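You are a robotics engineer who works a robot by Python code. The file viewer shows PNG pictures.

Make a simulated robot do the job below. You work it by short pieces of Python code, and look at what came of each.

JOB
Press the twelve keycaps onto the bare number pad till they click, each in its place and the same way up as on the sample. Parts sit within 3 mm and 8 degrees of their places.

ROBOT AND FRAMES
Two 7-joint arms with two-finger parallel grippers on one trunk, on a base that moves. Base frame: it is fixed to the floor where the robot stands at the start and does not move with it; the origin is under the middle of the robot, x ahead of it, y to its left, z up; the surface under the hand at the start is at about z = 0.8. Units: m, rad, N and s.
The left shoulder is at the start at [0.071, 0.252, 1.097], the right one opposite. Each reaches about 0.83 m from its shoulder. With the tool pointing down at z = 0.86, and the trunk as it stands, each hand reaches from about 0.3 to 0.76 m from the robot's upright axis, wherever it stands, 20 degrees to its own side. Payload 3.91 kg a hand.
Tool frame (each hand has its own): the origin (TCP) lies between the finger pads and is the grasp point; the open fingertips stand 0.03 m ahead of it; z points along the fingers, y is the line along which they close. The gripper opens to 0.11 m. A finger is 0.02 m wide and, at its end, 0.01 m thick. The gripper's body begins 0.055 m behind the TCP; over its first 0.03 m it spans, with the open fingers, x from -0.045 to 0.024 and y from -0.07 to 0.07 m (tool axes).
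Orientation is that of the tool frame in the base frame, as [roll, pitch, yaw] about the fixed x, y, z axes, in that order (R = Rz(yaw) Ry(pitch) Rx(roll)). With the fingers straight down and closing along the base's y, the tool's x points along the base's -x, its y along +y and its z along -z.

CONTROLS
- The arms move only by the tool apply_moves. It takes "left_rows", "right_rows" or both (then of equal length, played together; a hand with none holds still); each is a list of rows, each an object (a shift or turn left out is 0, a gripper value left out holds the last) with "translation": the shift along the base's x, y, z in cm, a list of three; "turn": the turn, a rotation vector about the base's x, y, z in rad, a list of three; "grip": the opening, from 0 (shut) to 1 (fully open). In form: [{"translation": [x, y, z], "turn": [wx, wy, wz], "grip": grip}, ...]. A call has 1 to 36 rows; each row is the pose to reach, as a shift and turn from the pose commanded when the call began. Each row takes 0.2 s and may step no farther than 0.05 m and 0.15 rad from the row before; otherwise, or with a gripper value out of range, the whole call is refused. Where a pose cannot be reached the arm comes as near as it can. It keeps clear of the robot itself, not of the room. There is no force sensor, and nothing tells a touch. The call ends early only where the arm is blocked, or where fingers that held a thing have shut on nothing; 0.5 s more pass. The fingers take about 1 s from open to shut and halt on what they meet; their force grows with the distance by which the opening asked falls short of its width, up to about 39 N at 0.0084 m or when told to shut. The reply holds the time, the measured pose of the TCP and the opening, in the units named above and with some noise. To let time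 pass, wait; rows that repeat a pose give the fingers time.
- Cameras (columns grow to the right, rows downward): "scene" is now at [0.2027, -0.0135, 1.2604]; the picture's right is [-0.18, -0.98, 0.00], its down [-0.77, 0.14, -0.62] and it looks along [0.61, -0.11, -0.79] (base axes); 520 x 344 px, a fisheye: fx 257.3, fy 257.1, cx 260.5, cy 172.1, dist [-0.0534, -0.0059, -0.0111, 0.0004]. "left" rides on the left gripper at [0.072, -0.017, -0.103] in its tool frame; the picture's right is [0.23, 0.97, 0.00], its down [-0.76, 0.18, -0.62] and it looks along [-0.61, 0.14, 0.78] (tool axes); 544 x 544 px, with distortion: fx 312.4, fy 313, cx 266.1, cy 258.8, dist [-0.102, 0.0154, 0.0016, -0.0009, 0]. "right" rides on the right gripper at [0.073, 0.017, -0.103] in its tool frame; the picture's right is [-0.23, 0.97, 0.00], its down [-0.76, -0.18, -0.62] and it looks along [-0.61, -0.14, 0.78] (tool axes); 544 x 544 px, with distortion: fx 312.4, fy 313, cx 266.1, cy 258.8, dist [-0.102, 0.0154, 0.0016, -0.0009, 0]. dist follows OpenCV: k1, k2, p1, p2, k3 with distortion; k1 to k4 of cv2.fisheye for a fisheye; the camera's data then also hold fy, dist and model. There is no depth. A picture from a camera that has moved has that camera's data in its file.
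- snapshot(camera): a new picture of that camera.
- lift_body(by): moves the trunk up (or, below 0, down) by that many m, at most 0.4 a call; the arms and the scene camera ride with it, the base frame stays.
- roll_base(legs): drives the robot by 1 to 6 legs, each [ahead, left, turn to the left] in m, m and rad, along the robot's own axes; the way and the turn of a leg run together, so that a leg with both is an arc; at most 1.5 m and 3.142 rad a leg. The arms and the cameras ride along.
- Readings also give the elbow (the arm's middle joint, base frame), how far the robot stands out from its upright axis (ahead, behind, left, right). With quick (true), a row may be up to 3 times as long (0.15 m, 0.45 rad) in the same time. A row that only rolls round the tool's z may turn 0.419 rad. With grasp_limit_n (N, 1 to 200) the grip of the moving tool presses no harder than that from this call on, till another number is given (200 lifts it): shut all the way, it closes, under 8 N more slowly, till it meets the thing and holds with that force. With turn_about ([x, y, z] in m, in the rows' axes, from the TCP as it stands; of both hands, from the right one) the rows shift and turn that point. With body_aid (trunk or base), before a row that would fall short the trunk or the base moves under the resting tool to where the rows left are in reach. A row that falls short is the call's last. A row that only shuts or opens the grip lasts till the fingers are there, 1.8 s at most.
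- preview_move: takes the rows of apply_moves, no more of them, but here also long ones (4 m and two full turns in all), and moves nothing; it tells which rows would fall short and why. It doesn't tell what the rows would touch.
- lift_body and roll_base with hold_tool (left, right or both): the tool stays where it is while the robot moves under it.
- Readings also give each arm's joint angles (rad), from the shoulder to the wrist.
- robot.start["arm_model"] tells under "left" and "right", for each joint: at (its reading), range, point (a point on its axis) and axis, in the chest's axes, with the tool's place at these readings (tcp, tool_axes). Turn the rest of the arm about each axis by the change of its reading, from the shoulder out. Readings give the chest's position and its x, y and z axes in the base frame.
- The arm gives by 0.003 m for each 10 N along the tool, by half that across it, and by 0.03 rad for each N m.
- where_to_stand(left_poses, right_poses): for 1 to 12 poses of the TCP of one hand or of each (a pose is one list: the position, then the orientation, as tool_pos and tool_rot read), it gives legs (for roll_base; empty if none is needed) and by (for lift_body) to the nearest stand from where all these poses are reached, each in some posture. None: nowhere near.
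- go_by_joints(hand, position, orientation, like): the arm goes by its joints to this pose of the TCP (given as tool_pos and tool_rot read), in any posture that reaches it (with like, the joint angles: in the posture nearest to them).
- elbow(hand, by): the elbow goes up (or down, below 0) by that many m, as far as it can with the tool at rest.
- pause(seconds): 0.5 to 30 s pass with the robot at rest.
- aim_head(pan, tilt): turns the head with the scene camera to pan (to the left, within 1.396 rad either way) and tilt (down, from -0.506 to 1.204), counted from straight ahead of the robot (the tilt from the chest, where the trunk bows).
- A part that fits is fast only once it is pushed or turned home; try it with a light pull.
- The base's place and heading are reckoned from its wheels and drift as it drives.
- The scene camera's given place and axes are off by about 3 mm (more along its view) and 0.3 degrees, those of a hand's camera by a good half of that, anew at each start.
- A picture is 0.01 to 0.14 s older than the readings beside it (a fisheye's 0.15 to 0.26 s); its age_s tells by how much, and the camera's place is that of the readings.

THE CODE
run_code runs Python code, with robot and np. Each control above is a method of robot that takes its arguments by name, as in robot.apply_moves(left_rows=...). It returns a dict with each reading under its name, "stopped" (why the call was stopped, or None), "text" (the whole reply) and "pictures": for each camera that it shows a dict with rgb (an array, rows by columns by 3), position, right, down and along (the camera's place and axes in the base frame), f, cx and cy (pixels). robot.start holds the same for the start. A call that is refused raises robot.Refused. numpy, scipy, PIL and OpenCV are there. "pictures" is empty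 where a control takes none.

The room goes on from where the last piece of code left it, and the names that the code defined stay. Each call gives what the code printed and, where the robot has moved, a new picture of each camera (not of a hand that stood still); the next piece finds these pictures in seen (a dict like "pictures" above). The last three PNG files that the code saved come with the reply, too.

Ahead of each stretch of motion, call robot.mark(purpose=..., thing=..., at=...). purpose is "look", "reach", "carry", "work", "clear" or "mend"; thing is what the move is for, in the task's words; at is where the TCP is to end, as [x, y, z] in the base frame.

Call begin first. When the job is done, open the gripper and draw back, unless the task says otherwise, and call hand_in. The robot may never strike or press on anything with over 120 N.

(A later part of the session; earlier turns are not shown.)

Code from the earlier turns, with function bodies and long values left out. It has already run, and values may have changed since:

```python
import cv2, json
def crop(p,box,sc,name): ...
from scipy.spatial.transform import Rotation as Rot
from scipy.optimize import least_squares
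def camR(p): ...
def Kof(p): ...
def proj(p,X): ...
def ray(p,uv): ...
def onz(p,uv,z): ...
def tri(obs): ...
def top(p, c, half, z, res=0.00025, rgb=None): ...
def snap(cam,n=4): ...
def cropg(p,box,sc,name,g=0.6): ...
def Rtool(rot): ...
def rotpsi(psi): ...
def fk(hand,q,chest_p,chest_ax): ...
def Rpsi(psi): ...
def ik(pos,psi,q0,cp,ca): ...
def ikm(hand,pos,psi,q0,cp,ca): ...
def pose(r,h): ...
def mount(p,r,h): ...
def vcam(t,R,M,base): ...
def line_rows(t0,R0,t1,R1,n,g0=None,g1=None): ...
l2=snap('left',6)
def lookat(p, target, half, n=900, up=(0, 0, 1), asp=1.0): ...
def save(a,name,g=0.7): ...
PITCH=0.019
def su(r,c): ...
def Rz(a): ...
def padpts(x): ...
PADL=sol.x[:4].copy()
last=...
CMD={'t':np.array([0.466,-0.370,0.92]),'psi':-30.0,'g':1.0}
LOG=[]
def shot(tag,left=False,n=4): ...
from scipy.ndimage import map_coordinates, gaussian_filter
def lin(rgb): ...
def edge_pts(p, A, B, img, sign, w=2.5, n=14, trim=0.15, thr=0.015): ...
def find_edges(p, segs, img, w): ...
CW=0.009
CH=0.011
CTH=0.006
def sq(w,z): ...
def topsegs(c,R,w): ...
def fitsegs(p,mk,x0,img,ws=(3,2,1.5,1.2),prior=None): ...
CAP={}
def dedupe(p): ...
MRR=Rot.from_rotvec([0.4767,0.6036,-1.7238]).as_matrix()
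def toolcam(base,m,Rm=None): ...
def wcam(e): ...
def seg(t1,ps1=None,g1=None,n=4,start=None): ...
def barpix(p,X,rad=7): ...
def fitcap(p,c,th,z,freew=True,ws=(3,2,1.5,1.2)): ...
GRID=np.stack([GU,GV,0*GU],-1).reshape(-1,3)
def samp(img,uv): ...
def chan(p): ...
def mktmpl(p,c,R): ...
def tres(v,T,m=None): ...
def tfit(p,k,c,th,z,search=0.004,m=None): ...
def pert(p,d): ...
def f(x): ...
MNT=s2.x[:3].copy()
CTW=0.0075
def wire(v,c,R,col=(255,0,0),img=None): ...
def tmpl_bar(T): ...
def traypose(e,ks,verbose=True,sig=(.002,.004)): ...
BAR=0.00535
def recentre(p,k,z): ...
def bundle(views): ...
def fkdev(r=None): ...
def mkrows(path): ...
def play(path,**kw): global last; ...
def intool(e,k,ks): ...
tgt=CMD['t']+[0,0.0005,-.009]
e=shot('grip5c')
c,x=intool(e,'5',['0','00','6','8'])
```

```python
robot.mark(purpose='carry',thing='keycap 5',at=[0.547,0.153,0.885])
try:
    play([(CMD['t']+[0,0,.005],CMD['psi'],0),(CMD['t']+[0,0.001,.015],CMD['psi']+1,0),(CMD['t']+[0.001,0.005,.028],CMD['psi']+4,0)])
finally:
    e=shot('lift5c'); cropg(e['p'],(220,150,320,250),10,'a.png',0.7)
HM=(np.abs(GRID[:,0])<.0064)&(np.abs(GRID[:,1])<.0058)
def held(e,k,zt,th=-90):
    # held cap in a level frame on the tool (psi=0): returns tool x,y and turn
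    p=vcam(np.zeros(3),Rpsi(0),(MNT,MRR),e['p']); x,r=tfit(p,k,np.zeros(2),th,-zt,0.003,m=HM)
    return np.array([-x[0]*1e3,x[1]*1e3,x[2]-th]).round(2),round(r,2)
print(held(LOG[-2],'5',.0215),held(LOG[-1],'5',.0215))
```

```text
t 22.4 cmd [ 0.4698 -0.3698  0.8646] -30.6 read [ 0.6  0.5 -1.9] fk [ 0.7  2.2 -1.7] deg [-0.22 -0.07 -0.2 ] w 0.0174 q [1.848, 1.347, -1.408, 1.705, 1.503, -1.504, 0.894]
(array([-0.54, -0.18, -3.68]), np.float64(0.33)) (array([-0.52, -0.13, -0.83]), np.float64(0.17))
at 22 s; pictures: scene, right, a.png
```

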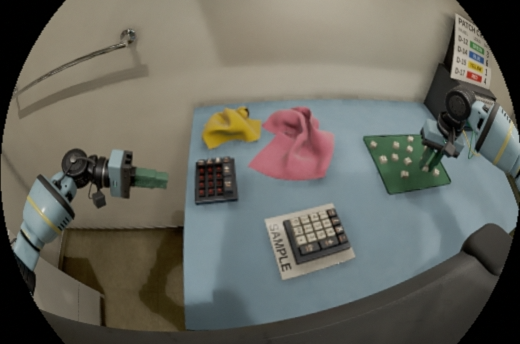

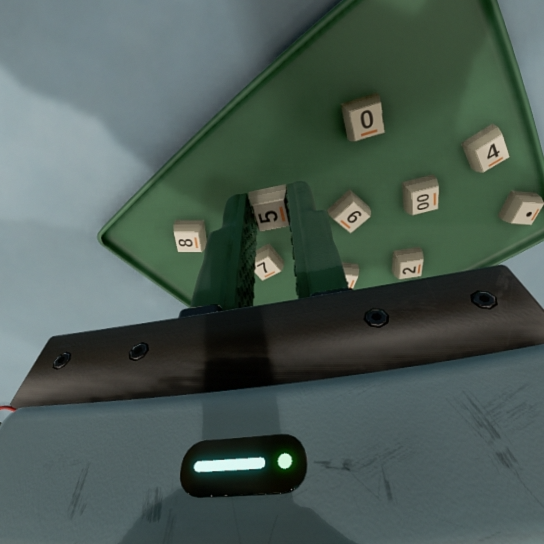

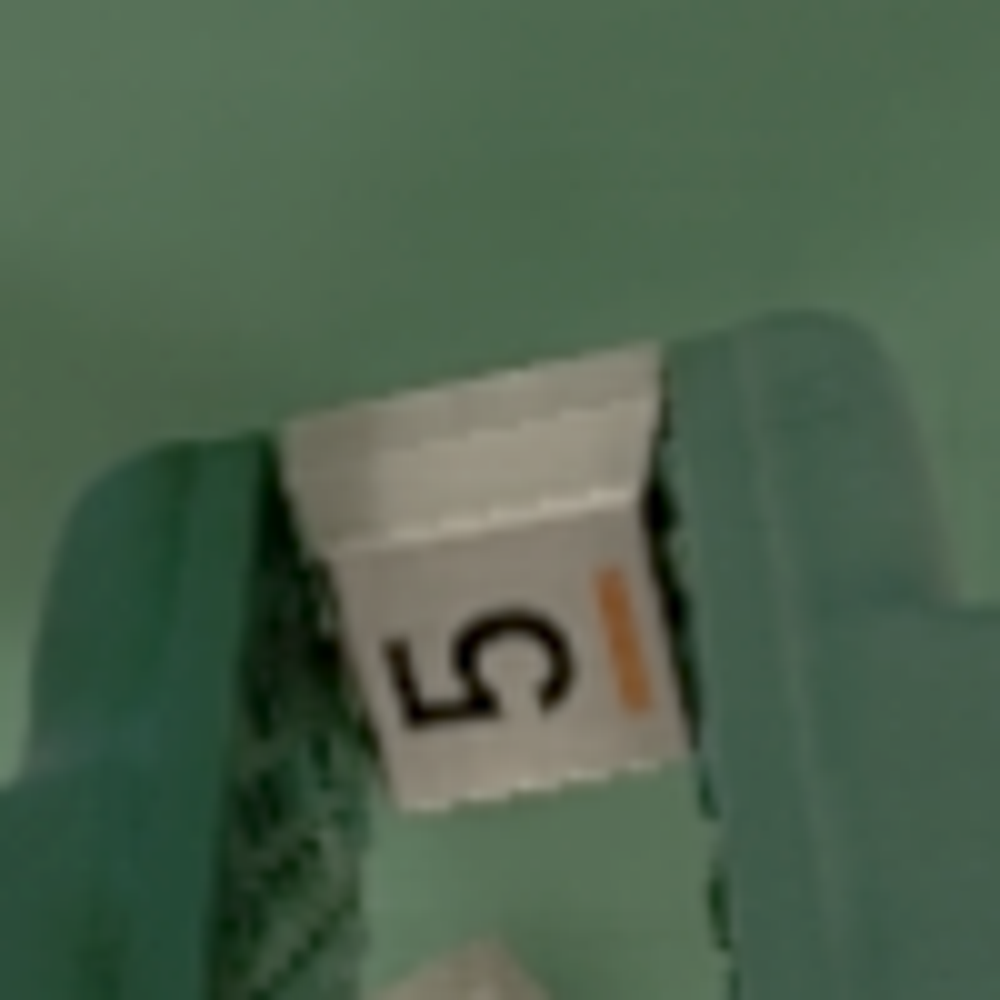

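```python
def arc(t1,ps1,g1,zmid,start=None,gfrom=0.0):
    t0,ps0,g0=start if start is not None else (CMD['t'],CMD['psi'],CMD['g']); t0=np.array(t0,float); t1=np.array(t1,float)
    for n in range(8,36):
        u=(np.arange(n)+.5)/n; v=np.minimum(1,np.minimum(u*n/2.5,(1-u)*n/4.0)); s=np.cumsum(v)/v.sum()
        bump=np.sin(np.pi*np.arange(1,n+1)/n)**0.9 if True else 0
        bump=np.nan_to_num(bump); bump[-1]=0
        P=t0+(t1-t0)*s[:,None]; P[:,2]+=(zmid-(t0[2]+t1[2])/2)*bump; A=ps0+(ps1-ps0)*s
        if np.linalg.norm(np.diff(np.vstack([t0,P]),axis=0),axis=1).max()<.048 and np.abs(np.radians(np.diff(np.r_[ps0,A]))).max()<.148: break
    return [(P[i],A[i],g1 if s[i]>=gfrom else g0) for i in range(n)]
SLOT={'7':(0,0),'8':(0,1),'9':(0,2),'4':(1,0),'5':(1,1),'6':(1,2),'1':(2,0),'2':(2,1),'3':(2,2),'0':(3,0),'00':(3,1),'.':(3,2)}
PAD=PADL.copy()
def padw(X): return PAD[:3]+np.asarray(X,float)@Rz(PAD[3]).T
tgt=padw([*su(1,1),0]); tgt[2]=0.887
pth=arc(tgt,90+np.degrees(PAD[3]),0,0.925); print(len(pth),tgt)
pv=robot.preview_move(right_rows=mkrows(pth)); print(pv['text'])
if 'every row' in pv['text']:
    robot.mark(purpose='carry',thing='keycap 5',at=tgt.tolist())
    play(pth); e=shot('hov5',True,6)
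    save(lookat(e['l'],(0.54,0.154,0.845),0.06,1300,asp=0.65),'a.png'); cropg(e['p'],(150,70,410,290),5,'b.png',0.7)
```

```text
code36:5: RuntimeWarning: invalid value encountered in power
  bump=np.sin(np.pi*np.arange(1,n+1)/n)**0.9 if True else 0
18 [0.54757684 0.15355179 0.887     ]
every row is in reach
t 26.5 cmd [0.5476 0.1536 0.887 ] 87.7 read [ 1.7 -0.4 -0.4] fk [ 1.3  0.9 -1.6] deg [ 0.28 -0.05  0.08] w 0.0174 q [1.991, 0.065, -1.48, 1.253, 1.449, -1.614, -0.349]
at 26 s; pictures: scene, right, a.png, b.png
```

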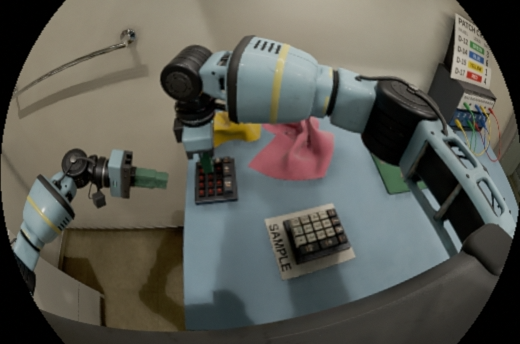

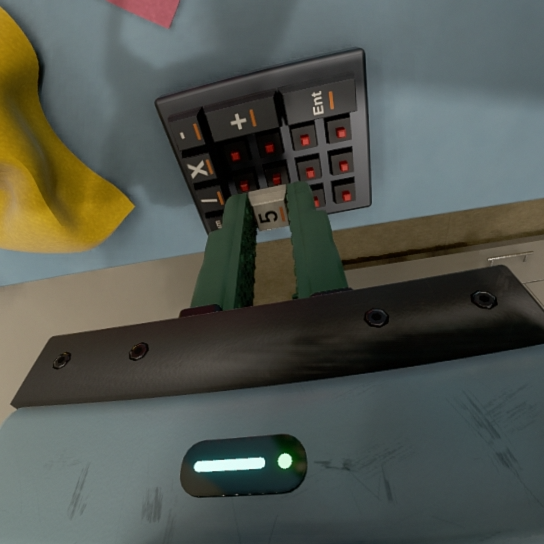

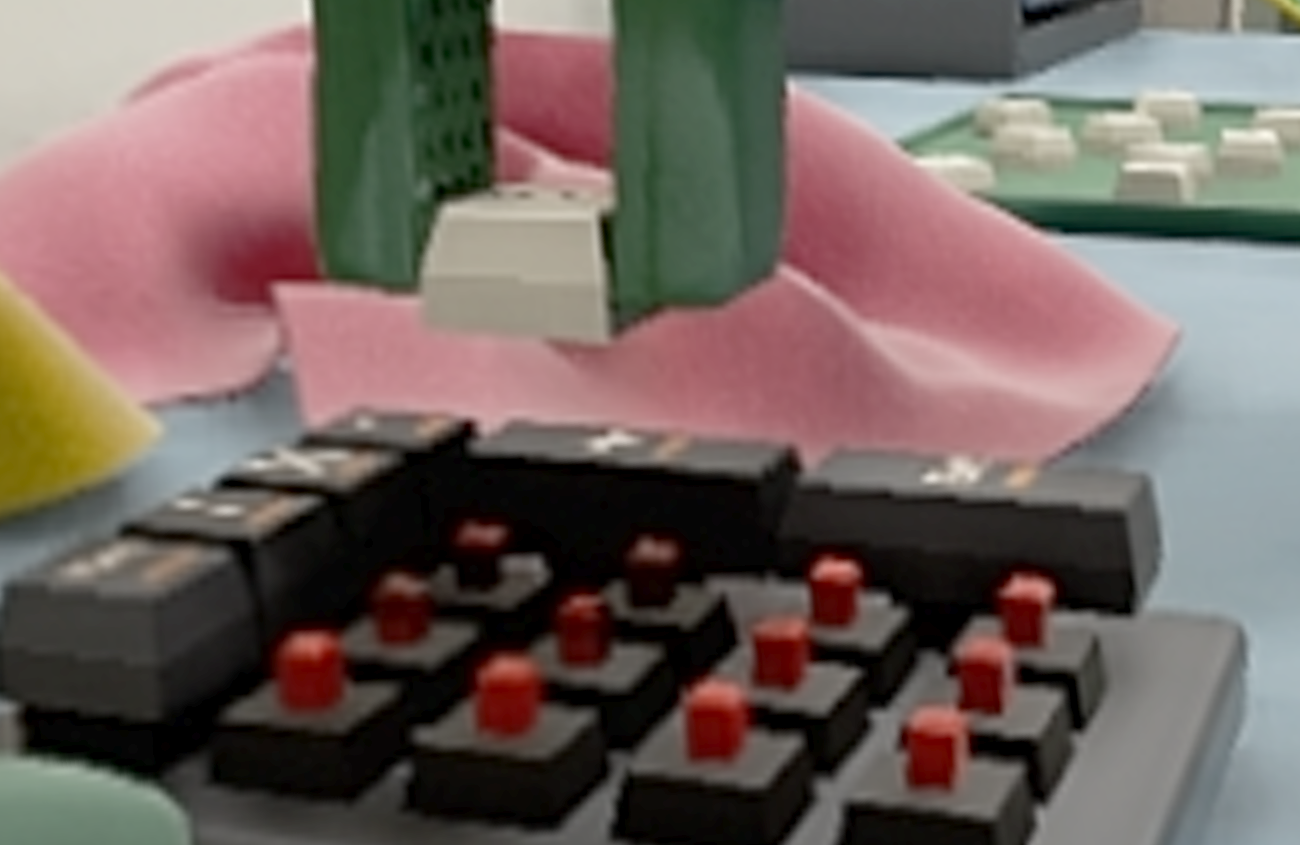

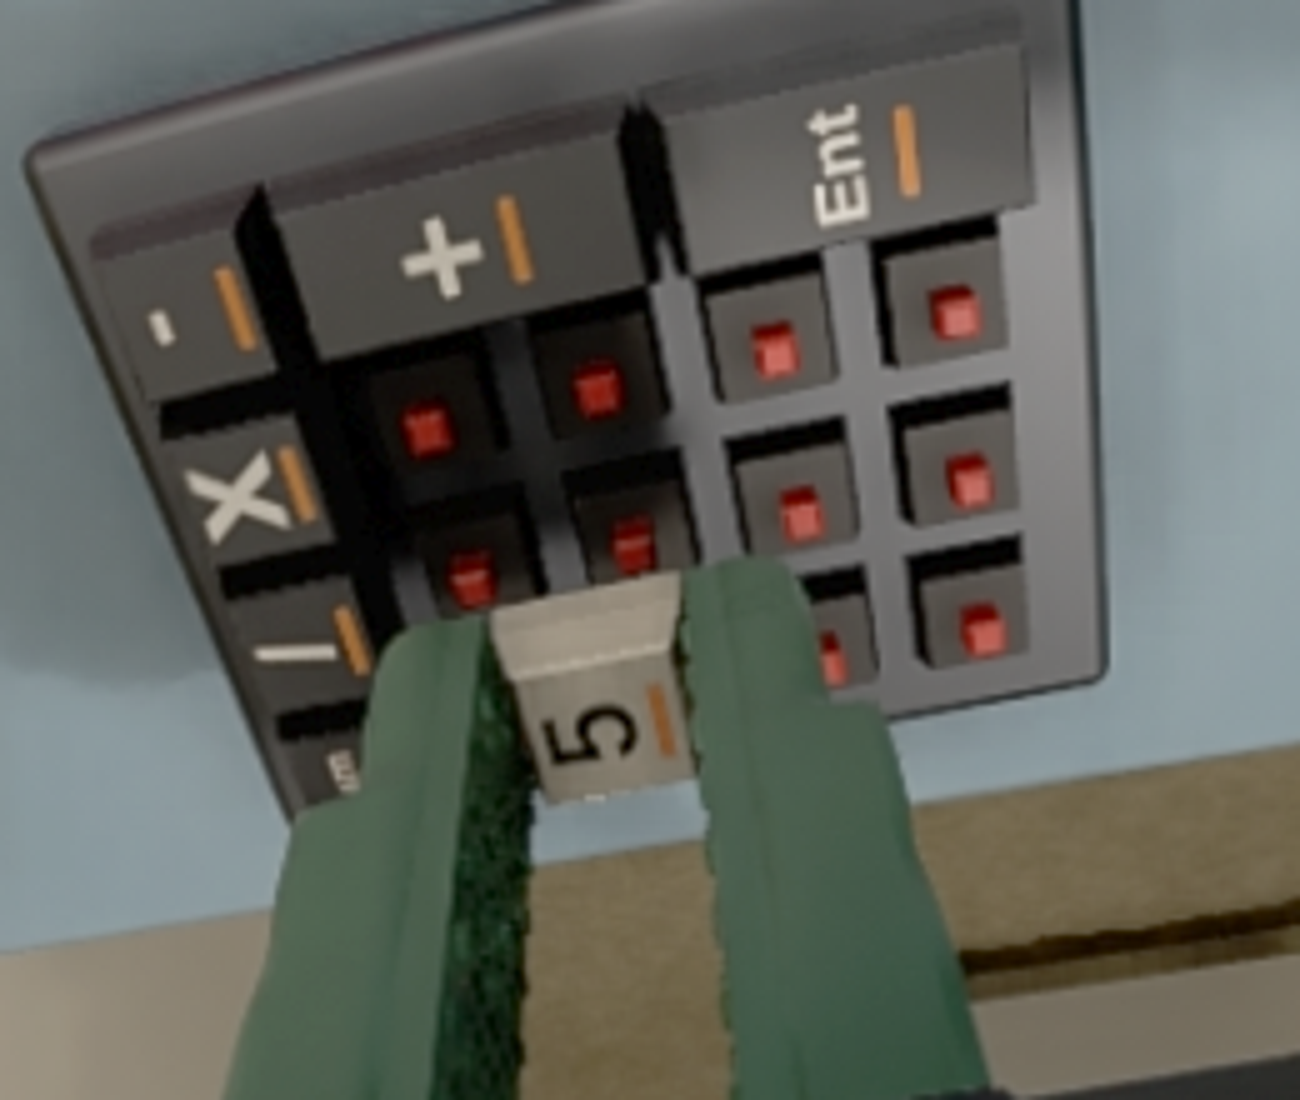

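```python
KT=0.017
FIX={'Num':(-1,0),'/':(-1,1),'X':(-1,2),'-':(-1,3),'+':(0.5,3),'Ent':(2.5,3)}
def topad(p):
    q=dict(p); R=Rz(PAD[3]); q['position']=R.T@(p['position']-PAD[:3]); q['right'],q['down'],q['along']=camR(p)@R; return q
def barfit(p,X,R=np.eye(3),search=0.004):
    # centroid of an orange bar (long along local v) lying level at X; returns pixel, quality
    a=p['rgb'].astype(float); o=(a[...,0]-a[...,2]); X=np.array(X,float); h=.0002
    if search:
        nu=int((search+.002)/h); nv=int((search+.0055)/h); U,V=np.meshgrid(np.arange(-nu,nu+1)*h,np.arange(-nv,nv+1)*h,indexing='ij')
        og=np.minimum(a[...,0]-a[...,1],1.6*(a[...,1]-a[...,2]))
        B=samp(og,proj(p,X+np.stack([U,V,0*U],-1).reshape(-1,3)@R.T)).reshape(U.shape)
        T=np.zeros((21,55),np.float32); T[7:14,8:47]=1; T=gaussian_filter(T,2); T-=T.mean()
        M=cv2.matchTemplate(B.astype(np.float32),T,cv2.TM_CCORR); i,j=np.unravel_index(M.argmax(),M.shape); X=X+R@[(i+10-nu)*h,(j+27-nv)*h,0]
    U,V=np.meshgrid(np.arange(-1.8,1.81,.1)*1e-3,np.arange(-6,6.01,.1)*1e-3,indexing='ij')
    for it in range(4):
        w0=samp(o,proj(p,X+np.stack([U,V,0*U],-1).reshape(-1,3)@R.T)).reshape(U.shape)
        bg=np.median(w0[:,np.r_[0:8,-8:0]]); pk=gaussian_filter(w0.max(0),2); pk=np.interp(np.arange(121),np.arange(30,91),pk[30:91])
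        w=np.clip((w0-bg)/np.maximum(pk-bg,8)[None,:]-.3,0,.4)+1e-9
        X=X+R@[(w*U).sum()/w.sum(),(w*V).sum()/w.sum(),0]
    L=np.sqrt(12*(w*V*V).sum()/w.sum())*1e3; W=np.sqrt(12*(w*U*U).sum()/w.sum())*1e3
    return proj(p,X),(round(L,1),round(W,1),round(float(np.median(pk)-bg)))
def stemfit(p,rc,sw=.0022):
    c=np.r_[su(*rc),0]; Q=np.vstack([c+sq(sw,.006),c+sq(sw,.011),c+sq(sw-.0005,.012)])
    hull=cv2.convexHull(proj(p,Q).astype(np.float32)); m=cv2.moments(hull); cen=np.array([m['m10'],m['m01']])/m['m00']; off=proj(p,c+[0,0,.009])-cen
    a=p['rgb'].astype(float); red=a[...,0]-(a[...,1]+a[...,2])/2; uv=cen.copy(); H=hull.reshape(-1,2)-cen; rad=np.abs(H).max(0)+1.5
    U,V=np.meshgrid(np.arange(-rad[0],rad[0],.2),np.arange(-rad[1],rad[1],.2)); U-=U.mean(); V-=V.mean()
    for it in range(6):
        w=samp(red,uv+np.c_[U.ravel(),V.ravel()]); w=np.clip(w/w.max()-.25,0,.2); uv=uv+[(w*U.ravel()).sum()/w.sum(),(w*V.ravel()).sum()/w.sum()]
    return uv+off
def pnp(p,X,U,sg,sig=(.004,.005)):
    X=np.array(X); U=np.array(U); sg=np.array(sg)[:,None]
    so=least_squares(lambda d:np.r_[((proj(pert(p,d),X)-U)/sg).ravel(),d[:3]/sig[0],d[3:]/np.array(sig[1])],np.zeros(6),x_scale=1e-3,loss='soft_l1')
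    q=pert(p,so.x); return q,so.x,proj(q,X)-U
def barX(rc): return np.r_[su(*rc)-[BAR,0],KT]
def rcam(e): return topad(vcam(e['t'],Rtool(e['read']['right_tool_rot']),(MNT,MRR),e['p']))
p=rcam(e); ks=['/','X','-','+','Ent']; st=[(0,2),(1,2),(2,2),(3,2),(0,1),(1,1),(2,1),(3,1),(3,0)]
B=[barfit(p,barX(FIX[k])) for k in ks]; print(B)
q,d,res=pnp(p,[barX(FIX[k]) for k in ks],[b[0] for b in B],[.1]*5); print((d*1e3).round(1),res.round(2).tolist())
SU=[stemfit(q,rc) for rc in st]; SX=[np.r_[su(*rc),.009] for rc in st]
print('stem res',(proj(q,SX)-SU).round(2).tolist())
qr,d,res=pnp(p,[barX(FIX[k]) for k in ks]+SX,[b[0] for b in B]+SU,[.1]*5+[.25]*len(st)); print((d*1e3).round(1),res.round(2).tolist())
for pl in (l2,e['l']):
    p=topad(dict(dedupe(l2),rgb=pl['rgb'])); st2=[(r_,c_) for r_ in range(4) for c_ in range(3)]
    SU=[stemfit(p,rc) for rc in st2]; SX=[np.r_[su(*rc),.009] for rc in st2]
    B=[barfit(p,barX(FIX[k]),search=0) for k in FIX]
    ql,d,res=pnp(p,SX+[barX(FIX[k]) for k in FIX],SU+[b[0] for b in B],[.2]*12+[.5]*6); print('left',(d*1e3).round(1),res.round(2).tolist())
```

```text
[(array([219.8796962 , 197.78353098]), (np.float64(7.8), np.float64(2.1), 76)), (array([208.90795382, 166.51307135]), (np.float64(7.7), np.float64(2.1), 77)), (array([196.6722728 , 131.36942471]), (np.float64(7.7), np.float64(2.0), 89)), (array([252.38187633, 117.67097967]), (np.float64(7.6), np.float64(1.9), 89)), (array([330.83359432,  99.9768772 ]), (np.float64(7.7), np.float64(1.8), 105))]
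[ 3.7 -2.2  0.4  0.7 -0.5  4.6] [[0.04, 0.02], [0.03, 0.02], [-0.03, -0.02], [-0.03, -0.06], [-0.01, 0.04]]
stem res [[0.07, -0.69], [-0.07, -0.45], [-0.5, -0.29], [-0.86, -0.27], [0.07, -0.14], [0.22, 0.05], [-0.4, -0.13], [-0.46, -0.03], [-0.43, -0.07]]
[ 2.9 -1.9  0.3 -0.9 -5.4  3.6] [[0.07, 0.06], [0.04, 0.04], [-0.05, -0.02], [-0.07, -0.04], [0.08, 0.04], [0.14, -0.64], [0.02, -0.38], [-0.36, -0.21], [-0.63, -0.18], [0.17, -0.06], [0.34, 0.16], [-0.23, 0.02], [-0.19, 0.14], [-0.13, 0.17]]
left [ 1.4 -2.5 -1.2  1.2 -1.9 -3.2] [[-0.03, -0.06], [-0.11, 0.27], [0.96, 0.65], [-0.19, -0.16], [0.18, 0.04], [-0.14, -0.02], [-0.23, -0.1], [0.31, 0.66], [-0.94, -1.02], [0.77, 0.78], [0.09, 0.01], [-1.54, -1.76], [-0.05, -0.54], [0.0, -0.46], [-0.11, -0.39], [0.22, 0.06], [0.88, 0.32], [0.87, 0.06]]
left [ 0.9 -2.8 -1.   3.4 -2.8 -2.4] [[0.04, -0.03], [-0.59, 0.03], [2.89, 0.74], [-0.27, -0.11], [-0.35, -1.07], [2.92, 0.65], [-0.06, -0.02], [0.26, 0.62], [-0.59, -0.8], [0.69, 0.49], [0.08, 0.02], [-1.3, -1.58], [0.01, -0.33], [-0.14, -0.33], [-0.28, -0.51], [0.56, 0.73], [0.63, 0.37], [0.33, -0.22]]
at 26 s; pictures: none, as the robot has not moved
```

```python
def gray(p): return (p['rgb']@[.3,.55,.15])/255.
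def hsegs_left(dm):
    wb,wt,hh=dm[:3]; S_=[]
    for r_ in range(4):
        c=np.r_[su(r_,0),0]; b=c+sq(wb,0); t=c+sq(wt,hh); ins=(b[0]+t[1])/2
        S_+=[(b[0],b[1],ins,-1),(t[0],t[1],ins,-1),(b[0],t[0],ins,-1),(b[1],b[2],(b[1]+t[2])/2,-1),(t[1],t[2],(b[1]+t[2])/2,-1)]
    for c_ in (1,2):
        c=np.r_[su(3,c_),0]; b=c+sq(wb,0); t=c+sq(wt,hh); S_+=[(b[1],b[2],(b[1]+t[2])/2,-1),(t[1],t[2],(b[1]+t[2])/2,-1)]
    for k in ('Ent','+'):
        c=np.r_[su(*FIX[k]),KT]; ex=np.array([[1],[-1],[-1],[1]])*[PITCH/2,0,0]; t=c+sq(CTW,0)+ex; m=c+sq(CW,-CTH)+ex; b=c+sq(CW,-CH)+ex
        S_+=[(t[2],t[3],c,-1)]
        if k=='Ent': S_+=[(t[2],m[2],c,-1),(m[2],b[2],c,-1),(t[0],t[1],c,1),(b[1],b[2],m[1],-1)]
    c=np.r_[su(-1,0),KT]; t=c+sq(CTW,0); m=c+sq(CW,-CTH); b=c+sq(CW,-CH)
    S_+=[(t[0],m[0],c,-1),(m[0],b[0],c,-1),(b[0]*.8+b[1]*.2,b[1],m[1],1),(t[0],t[1],c,1),(t[0],t[3],c,-1),(m[0],m[1],t[0],1)]
    return S_
def hsegs_right(dm):
    wb,wt,hh=dm[:3]; S_=[]
    for rc in [(2,2),(2,1),(3,2),(3,1),(3,0)]:
        c=np.r_[su(*rc),0]; b=c+sq(wb,0); t=c+sq(wt,hh); ct=c+[0,0,hh]
        S_+=[(t[0],t[1],ct,-1),(t[1],t[2],ct,-1),(t[2],t[3],ct,1)]
        if rc[1]<2: S_+=[(b[2],b[3],ct,-1)]
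        if rc[0]==3: S_+=[(b[3],b[0],ct,-1),(t[3],t[0],ct,1)]
    return S_
def edgecal(p,mk,dm0,pts=None,ws=(1.5,1.2,1,1),sig=(.004,.005)):
    x=np.r_[np.zeros(6),dm0,0]; img=gray(p)
    for w in ws:
        E=find_edges(pert(p,x),mk(x[6:]),img,w); I=np.array([q[0] for q in E]); Ss=np.array([q[1] for q in E]); U=np.array([q[2] for q in E]); N=np.array([q[3] for q in E])
        def f(x):
            sg=mk(x[6:]); A=np.array([s[0] for s in sg])[I]; B=np.array([s[1] for s in sg])[I]; G=np.array([s[3] for s in sg])[I]; q=pert(p,x)
            r=(((proj(q,A+(B-A)*Ss[:,None])-U)*N).sum(1)+G*x[9]*1e3)/0.5
            ex=((proj(q,pts[0])-pts[1])/.08).ravel() if pts else []
            return np.r_[r,ex,x[:3]/sig[0],x[3:6]/sig[1],(x[6:9]-dm0)/.0005,x[9]/.0002]
        so=least_squares(f,x,x_scale=1e-3,loss='soft_l1'); x=so.x
    print((x*1e3).round(2),'med',np.median(np.abs(so.fun[:len(E)]))*.5,'per seg',[round(float(np.median(so.fun[:len(E)][I==i]))*.5,2) for i in np.unique(I)])
    return pert(p,x),x
pl=topad(dedupe(l2)); pl=pert(pl,np.array([1.4,-2.5,-1.2,1.2,-1.9,-3.2])*1e-3)
QL,xl=edgecal(pl,hsegs_left,np.array([.0073,.0065,.006]))
p=rcam(e); B=[barfit(p,barX(FIX[k]))[0] for k in ks]; BX=np.array([barX(FIX[k]) for k in ks])
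p=pnp(p,BX,B,[.1]*5)[0]
QR,xr=edgecal(p,hsegs_right,np.array([.0073,.0065,.006]),(BX,np.array(B))); print((proj(QR,BX)-B).round(2).tolist())
def lines(v,polys,col):
    for P_ in polys:
        cv2.polylines(v['rgb'],[(proj(v,P_)*16).round().astype(np.int32)],len(P_)>2,col,1,cv2.LINE_AA,4)
def gam(v,g=.65): v['rgb']=np.ascontiguousarray((255*(v['rgb']/255.)**g).astype(np.uint8)); return v
for Q,nm,up,asp in [(QL,'a.png',(0,0,1),.55),(QR,'b.png',(1,0,0),1)]:
    v=gam(lookat(Q,(0,-.003,.01),.055,1400 if asp<1 else 1100,up=up,asp=asp))
    lines(v,[np.r_[su(r_,c_),0]+sq(w,z) for r_ in range(4) for c_ in range(3) for w,z in[(.002,.006),(.002,.012),(.0065,.006)]],(0,255,255)); save(v,nm,1)
```

```text
[-0.95 -0.23  1.93  5.23  3.66  4.73  7.16  6.06  5.96  0.  ] med 0.09983711972949505 per seg [-0.2, -0.0, -0.1, 0.2, -0.0, -0.15, -0.0, 0.15, 0.1, -0.05, -0.1, -0.1, -0.1, 0.1, -0.1, -0.0, -0.1, -0.0, -0.0, 0.0, -0.0, 0.1, -0.2, 0.1, -0.12, 0.09, -0.0, -0.09, 0.0, -0.07, -0.0, -0.0, 0.11, 0.0, 0.19, 0.2]
[-0.47 -0.9  -0.55  6.3  -2.76 -1.29  7.12  6.06  5.44 -0.05] med 0.05223849309837483 per seg [-0.0, -0.05, 0.05, -0.05, -0.05, 0.05, 0.0, 0.05, 0.2, 0.1, 0.05, 0.1, -0.05, -0.05, -0.0, -0.0, -0.05, -0.15, 0.05, -0.15, 0.05, -0.05]
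[[0.14, -0.09], [0.06, 0.01], [-0.1, 0.03], [-0.05, -0.05], [0.12, -0.05]]
at 26 s; pictures: a.png, b.png
```

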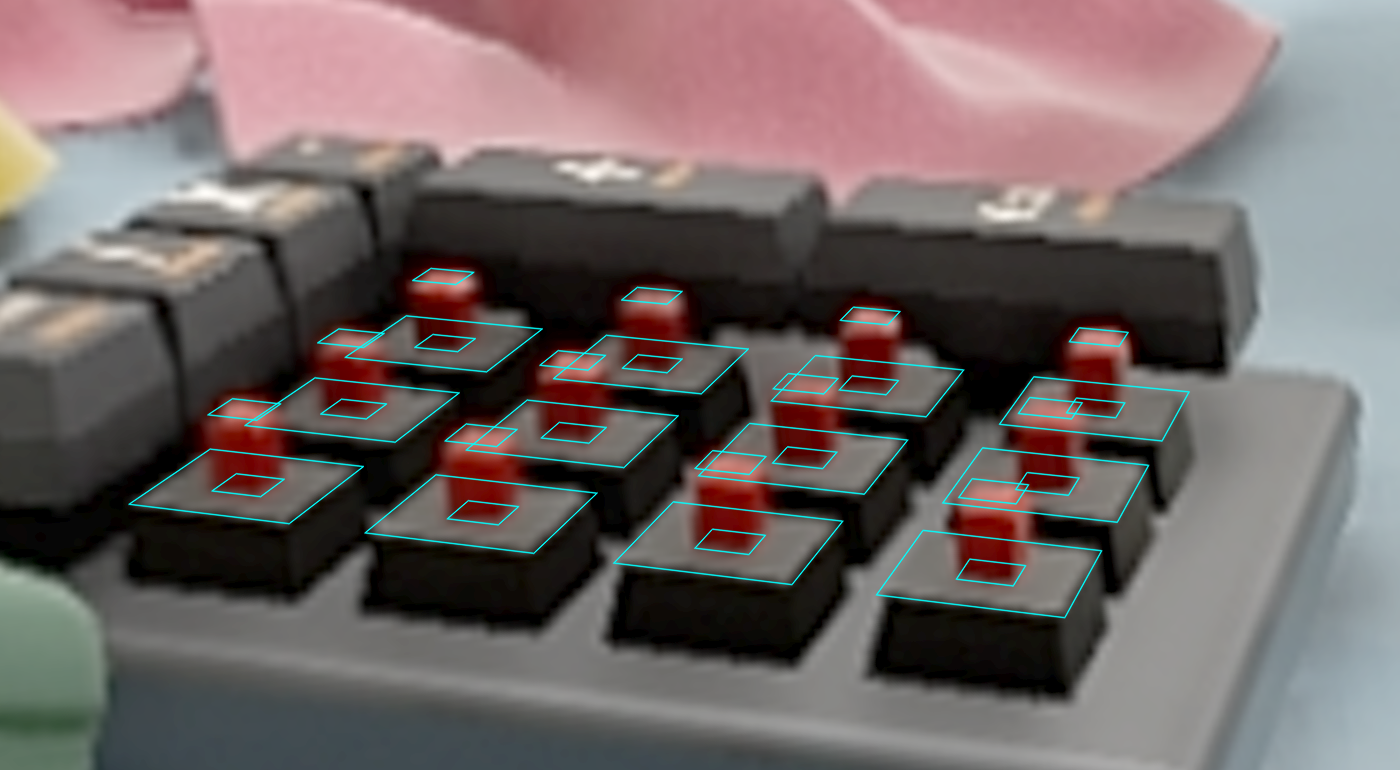

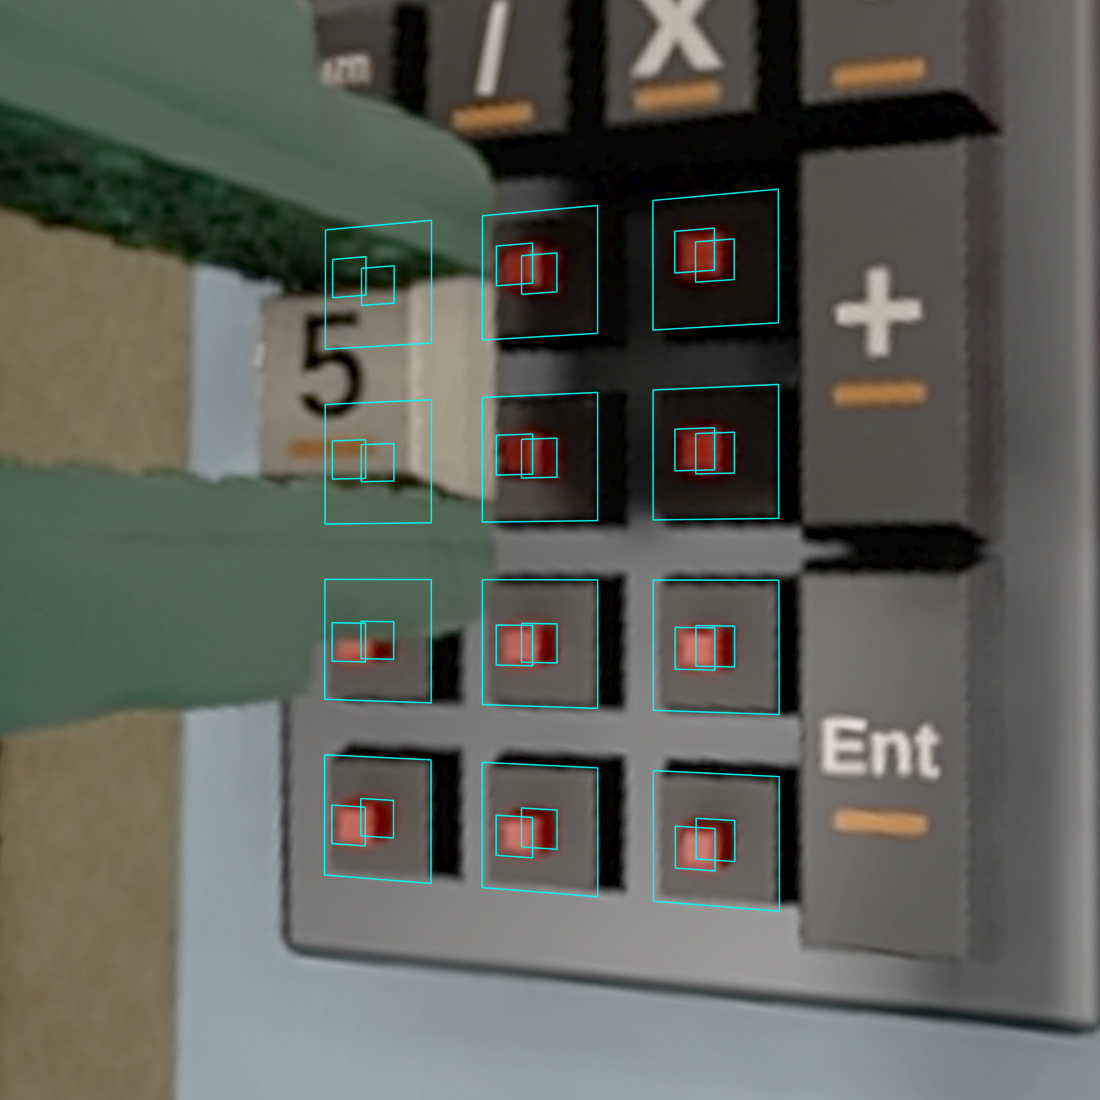

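```python
DM=np.array([.00715,.00606,.0058])
def lsegs():
    S_=hsegs_left(DM); return [S_[5*r_+j] for r_ in range(4) for j in (0,2,3)]+S_[24:29][1:4]+S_[-6:]
def lcam(e,verbose=False):
    p=dict(QL,rgb=e['l']['rgb']); img=gray(p); sg=lsegs(); x=np.zeros(6)
    for w in (1.5,1):
        E=find_edges(pert(p,x),sg,img,w); I=np.array([q[0] for q in E]); Ss=np.array([q[1] for q in E]); U=np.array([q[2] for q in E]); N=np.array([q[3] for q in E])
        X=np.array([sg[i][0]+(sg[i][1]-sg[i][0])*s for i,s in zip(I,Ss)])
        x=least_squares(lambda x:np.r_[((proj(pert(p,x),X)-U)*N).sum(1)/.3,x[:3]/.001,x[3:]/.0005],x,x_scale=1e-3,loss='cauchy').x
    if verbose: print('left cam shift',(x*1e3).round(2))
    return pert(p,x)
def capsegs_left(c,R):
    t=c+sq(CTW,0)@R.T; m=c+sq(CW,-CTH)@R.T; b=c+sq(CW,-CH)@R.T; ins=(m[0]+m[1])/2
    return [(b[0],b[1],ins,1),(b[0],m[0],ins,1),(m[0],t[0],ins,1),(b[1],m[1],ins,1),(m[1],t[1],ins,1),(m[0],m[1],t[0],1)]
def capsegs_right(c,R):
    t=c+sq(CTW,0)@R.T; m=c+sq(CW,-CTH)@R.T; b=c+sq(CW,-CH)@R.T
    return [(b[2],b[3],c,1),(t[0],t[1],c,1)]
TILT0=None
def rreg(e,extra=()):
    global TILT0
    p=rcam(e); p=pert(p,RD); t_=p['position']; XS=[barX(FIX[k]) for k in ['+','Ent','-','X','/']]+[barX(SLOT[k]) for k in extra]; O=[]
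    for X in XS:
        u,ql_=barfit(p,X,search=.0025)
        if abs(ql_[0]-7.7)<.35 and ql_[1]<2.45 and ql_[2]>20: O.append((X,u))
    q,d,res=pnp(p,[o[0] for o in O],[o[1] for o in O],[.07]*len(O),sig=(.003,[.0012,.0012,.003]))
    return q,len(O),np.abs(res).max()
p=rcam(e); RD=np.r_[QR['position']-p['position'],Rot.from_matrix(camR(QR).T@camR(p)).as_rotvec()]; print('RD',RD*1e3)
def toolof(q): R=camR(q).T@MRR; return q['position']-R@MNT,R
def measure(e,k,zt=.0225,extra=(),show=True):
    qr,n,rs=rreg(e,extra); ql=lcam(e,True); t,R=toolof(qr); c0=t+R@[0,0,zt]
    Rc=R@Rpsi(90).T; ub,qb=barfit(qr,c0+Rc@[-BAR,0,0],Rc,search=.002); x=np.r_[c0,0]; il=e['l']['rgb'][...,1]/255.; ir=e['p']['rgb'][...,0]/255.
    a=e['l']['rgb'].astype(float); il2=np.minimum(a[...,0],a[...,1])/255.
    d=ray(qr,ub)[0]; x[:3]=qr['position']+d*((c0[2]-qr['position'][2])/d[2])+Rc@[BAR,0,0]
    for w in (2.2,1.5,1):
        mk=lambda x:capsegs_left(x[:3],Rz(x[3])@Rc)
        E=find_edges(ql,mk(x),il2,w); I=np.array([q[0] for q in E]); Ss=np.array([q[1] for q in E]); U=np.array([q[2] for q in E]); N=np.array([q[3] for q in E])
        def f(x):
            sg=mk(x); X=np.array([sg[i][0]+(sg[i][1]-sg[i][0])*s for i,s in zip(I,Ss)])
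            return np.r_[((proj(ql,X)-U)*N).sum(1)/.5,(proj(qr,x[:3]+Rz(x[3])@Rc@[-BAR,0,0])-ub)/.06,x[3]/.005]
        so=least_squares(f,x,x_scale=1e-3,loss='soft_l1'); x=so.x
    c=x[:3]; Rk=Rz(x[3])@Rc; bot=c+Rk@[0,0,-CH]; err=bot[:2]-su(*SLOT[k]); tip=t+R@[0,0,.03]
    print(f'bars {n} res {rs:.2f} bar {qb} | left segs',[round(float(np.median(so.fun[:len(E)][I==i]))*.5,2) for i in np.unique(I)],'bar res',(so.fun[-3:-1]*.06).round(2))
    print('cap',k,'err u,v',(err*1e3).round(2),'bottom z',round(bot[2]*1e3,2),'tip z',round(tip[2]*1e3,2),'in tool',(R.T@(c-t)*1e3).round(2),'rot',np.degrees(Rot.from_matrix(Rc).as_rotvec()).round(2))
    if show:
        v1=gam(lookat(ql,c-[0,0,.01],.03,700),.75); v2=gam(lookat(qr,c-[0,.008,.005],.03,700,up=(1,0,0)),.75)
        for v in (v1,v2): wire(v,c,Rk)
        save(np.hstack([v1['rgb'],v2['rgb']]),'a.png',1)
    return dict(err=err,bot=bot[2],tip=tip,ct=R.T@(c-t),yaw=np.degrees(Rot.from_matrix(Rc).as_rotvec()[2]),qr=qr,ql=ql)
M=measure(e,'5')
```

```text
RD [ 3.20172607 -3.13928881 -0.1188998   7.03868238 -3.27844947  3.31327941]
left cam shift [-0.87 -0.04 -0.01  0.27  0.11  2.57]
bars 5 res 0.10 bar (np.float64(7.5), np.float64(1.7), 46) | left segs [-0.0, -0.12, -0.2, -0.01, 0.15, 0.1] bar res [-0.09  0.04]
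cap 5 err u,v [ 3.67 -1.34] bottom z 38.51 tip z 41.19 in tool [-0.66 -0.29 21.68] rot [ 0.65 -0.18  0.31]
at 26 s; pictures: a.png
```

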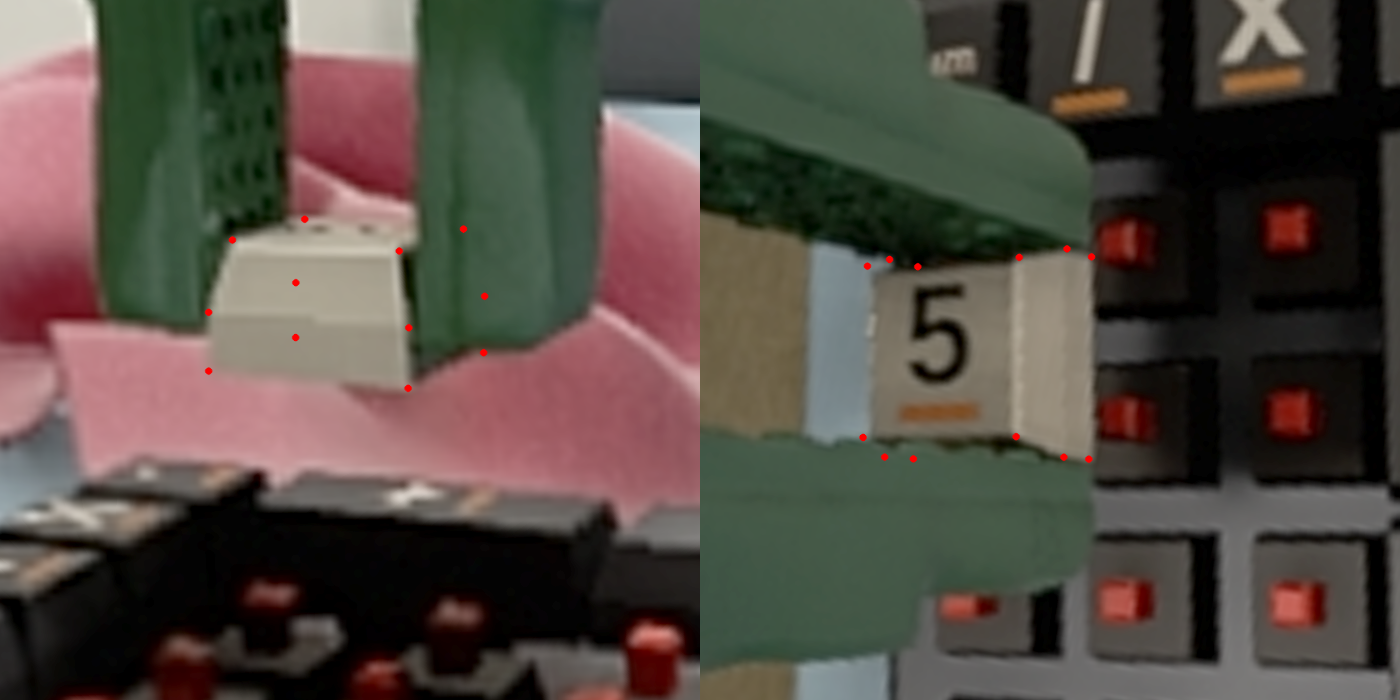

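```python
for dz in (0,.0003,.0006):
    BX2=BX+[0,0,dz]; p=pnp(rcam(e),BX2,B,[.1]*5)[0]
    Q_,x_=edgecal(p,hsegs_right,np.array([.0073,.0065,.006]),(BX2,np.array(B))); print(dz,(proj(Q_,BX2)-B).round(2).tolist(),np.degrees(Rot.from_matrix(toolof(Q_)[1]@Rpsi(90).T).as_rotvec()).round(2))
def nudge(M,zb,n=2,gain=1.0,g=None):
    d=Rz(PAD[3])@np.r_[-M['err']*gain,zb-M['bot']]; return seg(CMD['t']+d,None,g,n=n)
pth=nudge(M,.0155,4); robot.mark(purpose='carry',thing='keycap 5',at=pth[-1][0].tolist())
play(pth); e=shot('low5',True,4); M=measure(e,'5')
```

```text
[-0.47 -0.9  -0.55  6.3  -2.76 -1.29  7.12  6.06  5.44 -0.05] med 0.05223849309837483 per seg [-0.0, -0.05, 0.05, -0.05, -0.05, 0.05, 0.0, 0.05, 0.2, 0.1, 0.05, 0.1, -0.05, -0.05, -0.0, -0.0, -0.05, -0.15, 0.05, -0.15, 0.05, -0.05]
0 [[0.14, -0.09], [0.06, 0.01], [-0.1, 0.03], [-0.05, -0.05], [0.12, -0.05]] [ 0.69 -0.22  0.27]
[-0.54 -0.56 -0.43  4.03 -3.23 -1.15  7.06  6.07  5.54 -0.09] med 0.09272950294037584 per seg [-0.01, 0.01, -0.01, -0.09, -0.01, -0.01, -0.01, 0.01, 0.14, 0.11, 0.09, 0.09, -0.09, -0.01, -0.01, -0.04, -0.06, -0.11, 0.06, -0.11, 0.09, -0.04]
0.0003 [[0.12, -0.05], [0.06, 0.02], [-0.08, 0.01], [-0.05, -0.05], [0.11, -0.03]] [ 0.56 -0.25  0.28]
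[-0.53 -0.31 -0.32  2.33 -3.2  -0.96  6.97  6.07  5.64 -0.15] med 0.05166626661611358 per seg [-0.05, -0.0, -0.05, -0.05, -0.05, 0.05, -0.05, 0.05, 0.1, 0.1, 0.1, 0.05, -0.05, -0.05, -0.05, -0.05, -0.05, -0.15, 0.05, -0.05, 0.05, -0.05]
0.0006 [[0.1, -0.02], [0.05, 0.02], [-0.07, -0.0], [-0.05, -0.05], [0.09, -0.01]] [ 0.46 -0.25  0.29]
t 27.7 cmd [0.544 0.155 0.864] 87.7 read [ 0.5  1.2 -0.9] fk [ 0.8  2.2 -1.6] deg [ 0.28 -0.05 -0.03] w 0.0174 q [1.953, 0.061, -1.497, 1.257, 1.419, -1.585, -0.342]
left cam shift [-0.94  0.01  0.03  0.21  0.89  3.12]
bars 5 res 0.12 bar (np.float64(7.5), np.float64(1.7), 44) | left segs [-0.25, -0.1, -0.0, 0.1, 0.0, 0.3] bar res [-0.03  0.02]
cap 5 err u,v [0.27 1.04] bottom z 15.18 tip z 17.95 in tool [-0.82 -0.27 21.78] rot [ 0.62 -0.17  0.27]
at 28 s; pictures: scene, right, a.png
```

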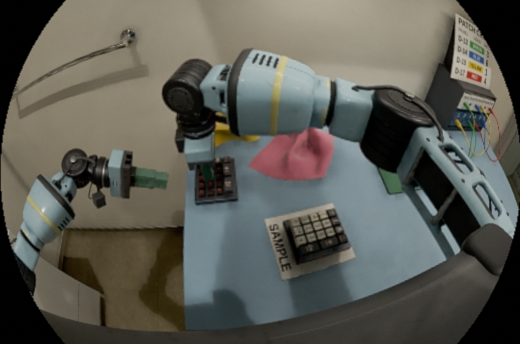

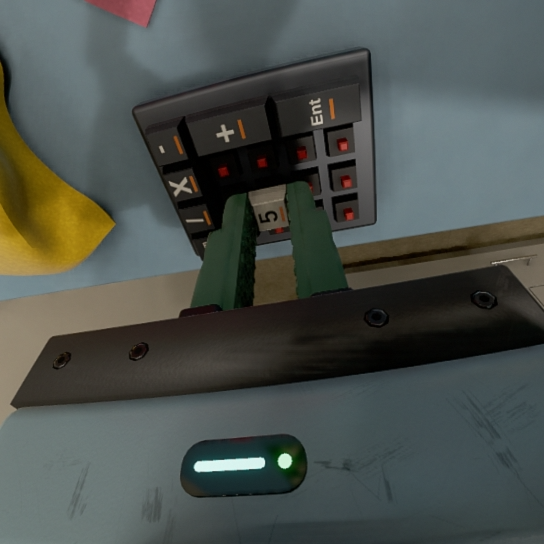

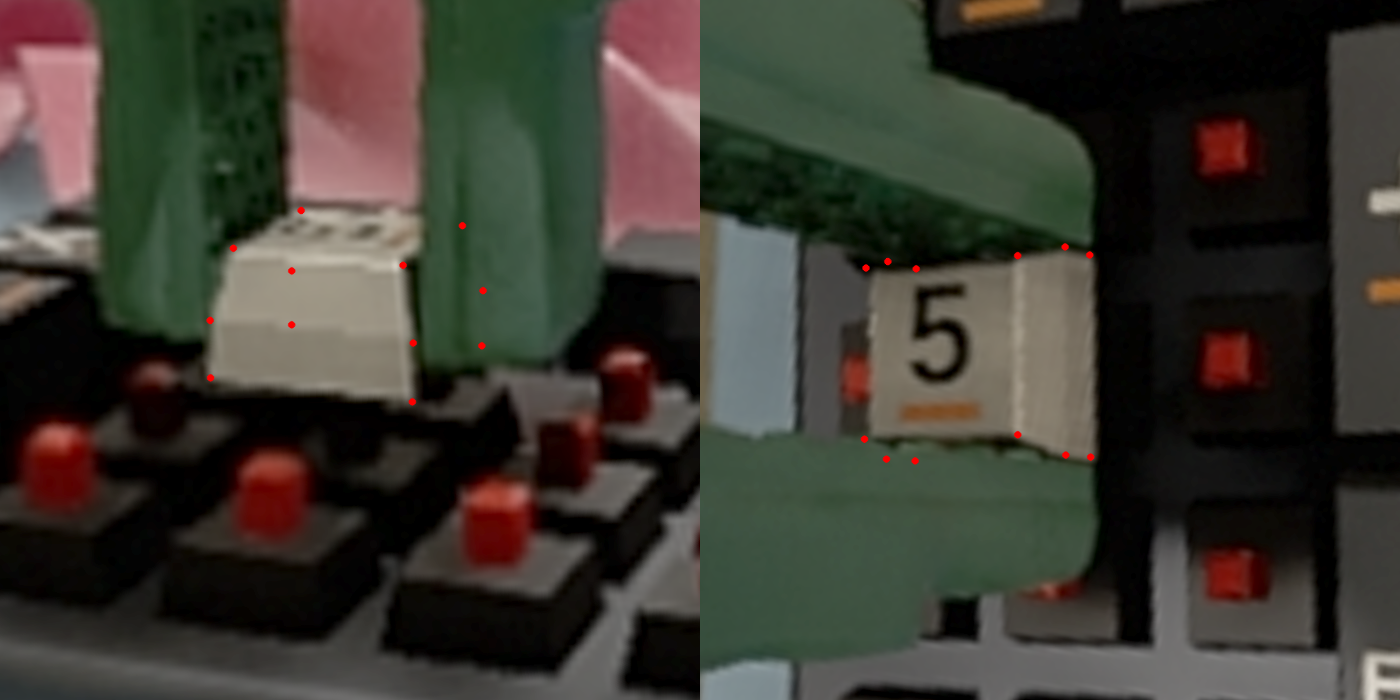

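```python
play(nudge(M,.013,2)); e=shot('low5b',True,4); M=measure(e,'5')
```

```text
t 28.3 cmd [0.5436 0.154  0.8618] 87.7 read [ 0.1  1.4 -1.2] fk [ 0.7  2.2 -2.3] deg [ 0.28 -0.05 -0.03] w 0.0174 q [1.948, 0.065, -1.499, 1.262, 1.415, -1.581, -0.339]
left cam shift [-0.91  0.06  0.04  0.26  1.17  3.05]
bars 5 res 0.09 bar (np.float64(7.5), np.float64(1.7), 44) | left segs [-0.25, 0.0, -0.1, -0.1, -0.0, 0.2] bar res [-0.01  0.01]
cap 5 err u,v [-0.56  0.3 ] bottom z 12.53 tip z 15.29 in tool [-0.85 -0.26 21.77] rot [ 0.62 -0.17  0.29]
at 28 s; pictures: scene, a.png
```

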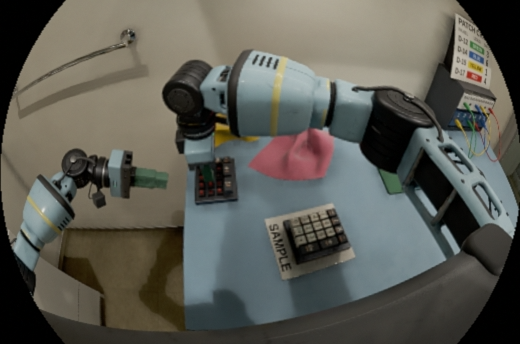

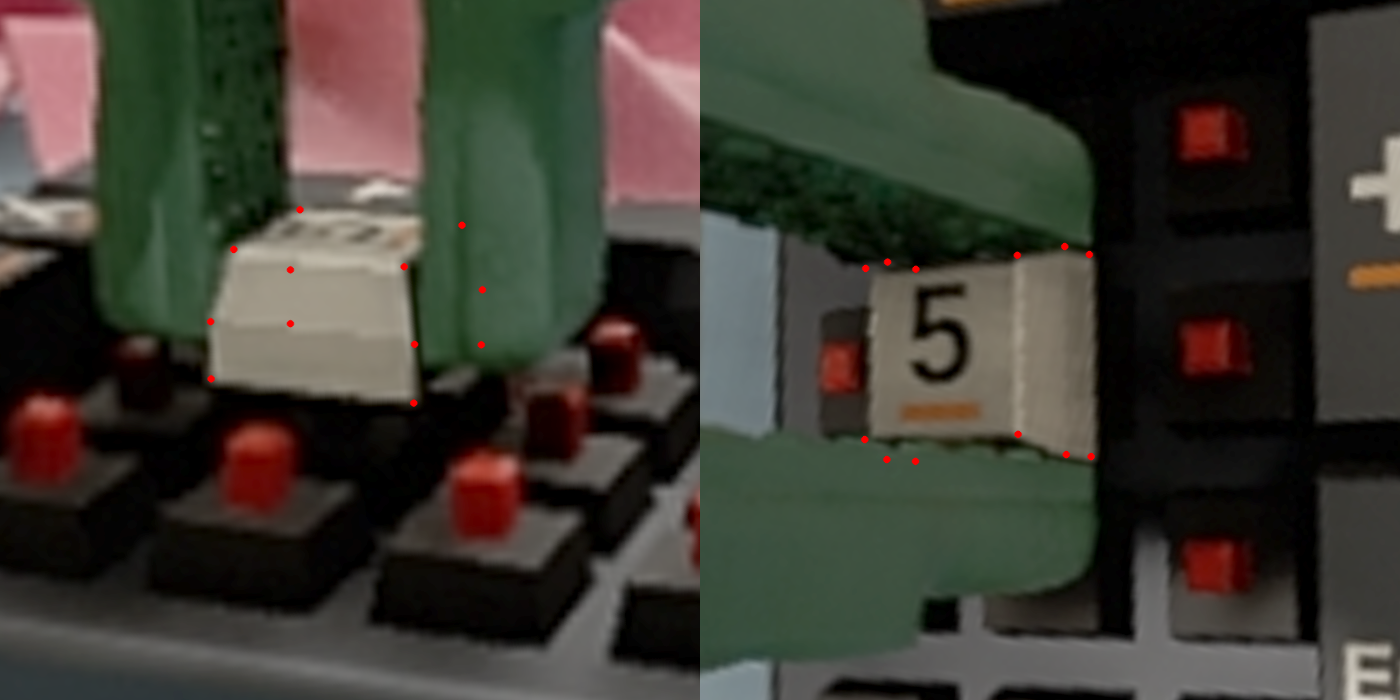

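```python
play(nudge(M,.0097,2,gain=.6)); e=shot('on5',True,4); M=measure(e,'5')
```

```text
t 29.0 cmd [0.544  0.1538 0.859 ] 87.7 read [-0.3  1.4 -0.5] fk [ 0.2  2.  -2.5] deg [ 0.28 -0.05 -0.03] w 0.0174 q [1.943, 0.065, -1.501, 1.26, 1.412, -1.578, -0.34]
left cam shift [-0.68  0.02 -0.01  0.15  1.79  2.6 ]
bars 5 res 0.11 bar (np.float64(7.5), np.float64(1.7), 46) | left segs [-0.1, 0.05, 0.1, -0.05, 0.2, 0.2] bar res [-0.01  0.  ]
cap 5 err u,v [-0.36  0.16] bottom z 9.19 tip z 12.04 in tool [-0.86 -0.27 21.86] rot [ 0.62 -0.17  0.28]
at 29 s; pictures: scene, right, a.png
```

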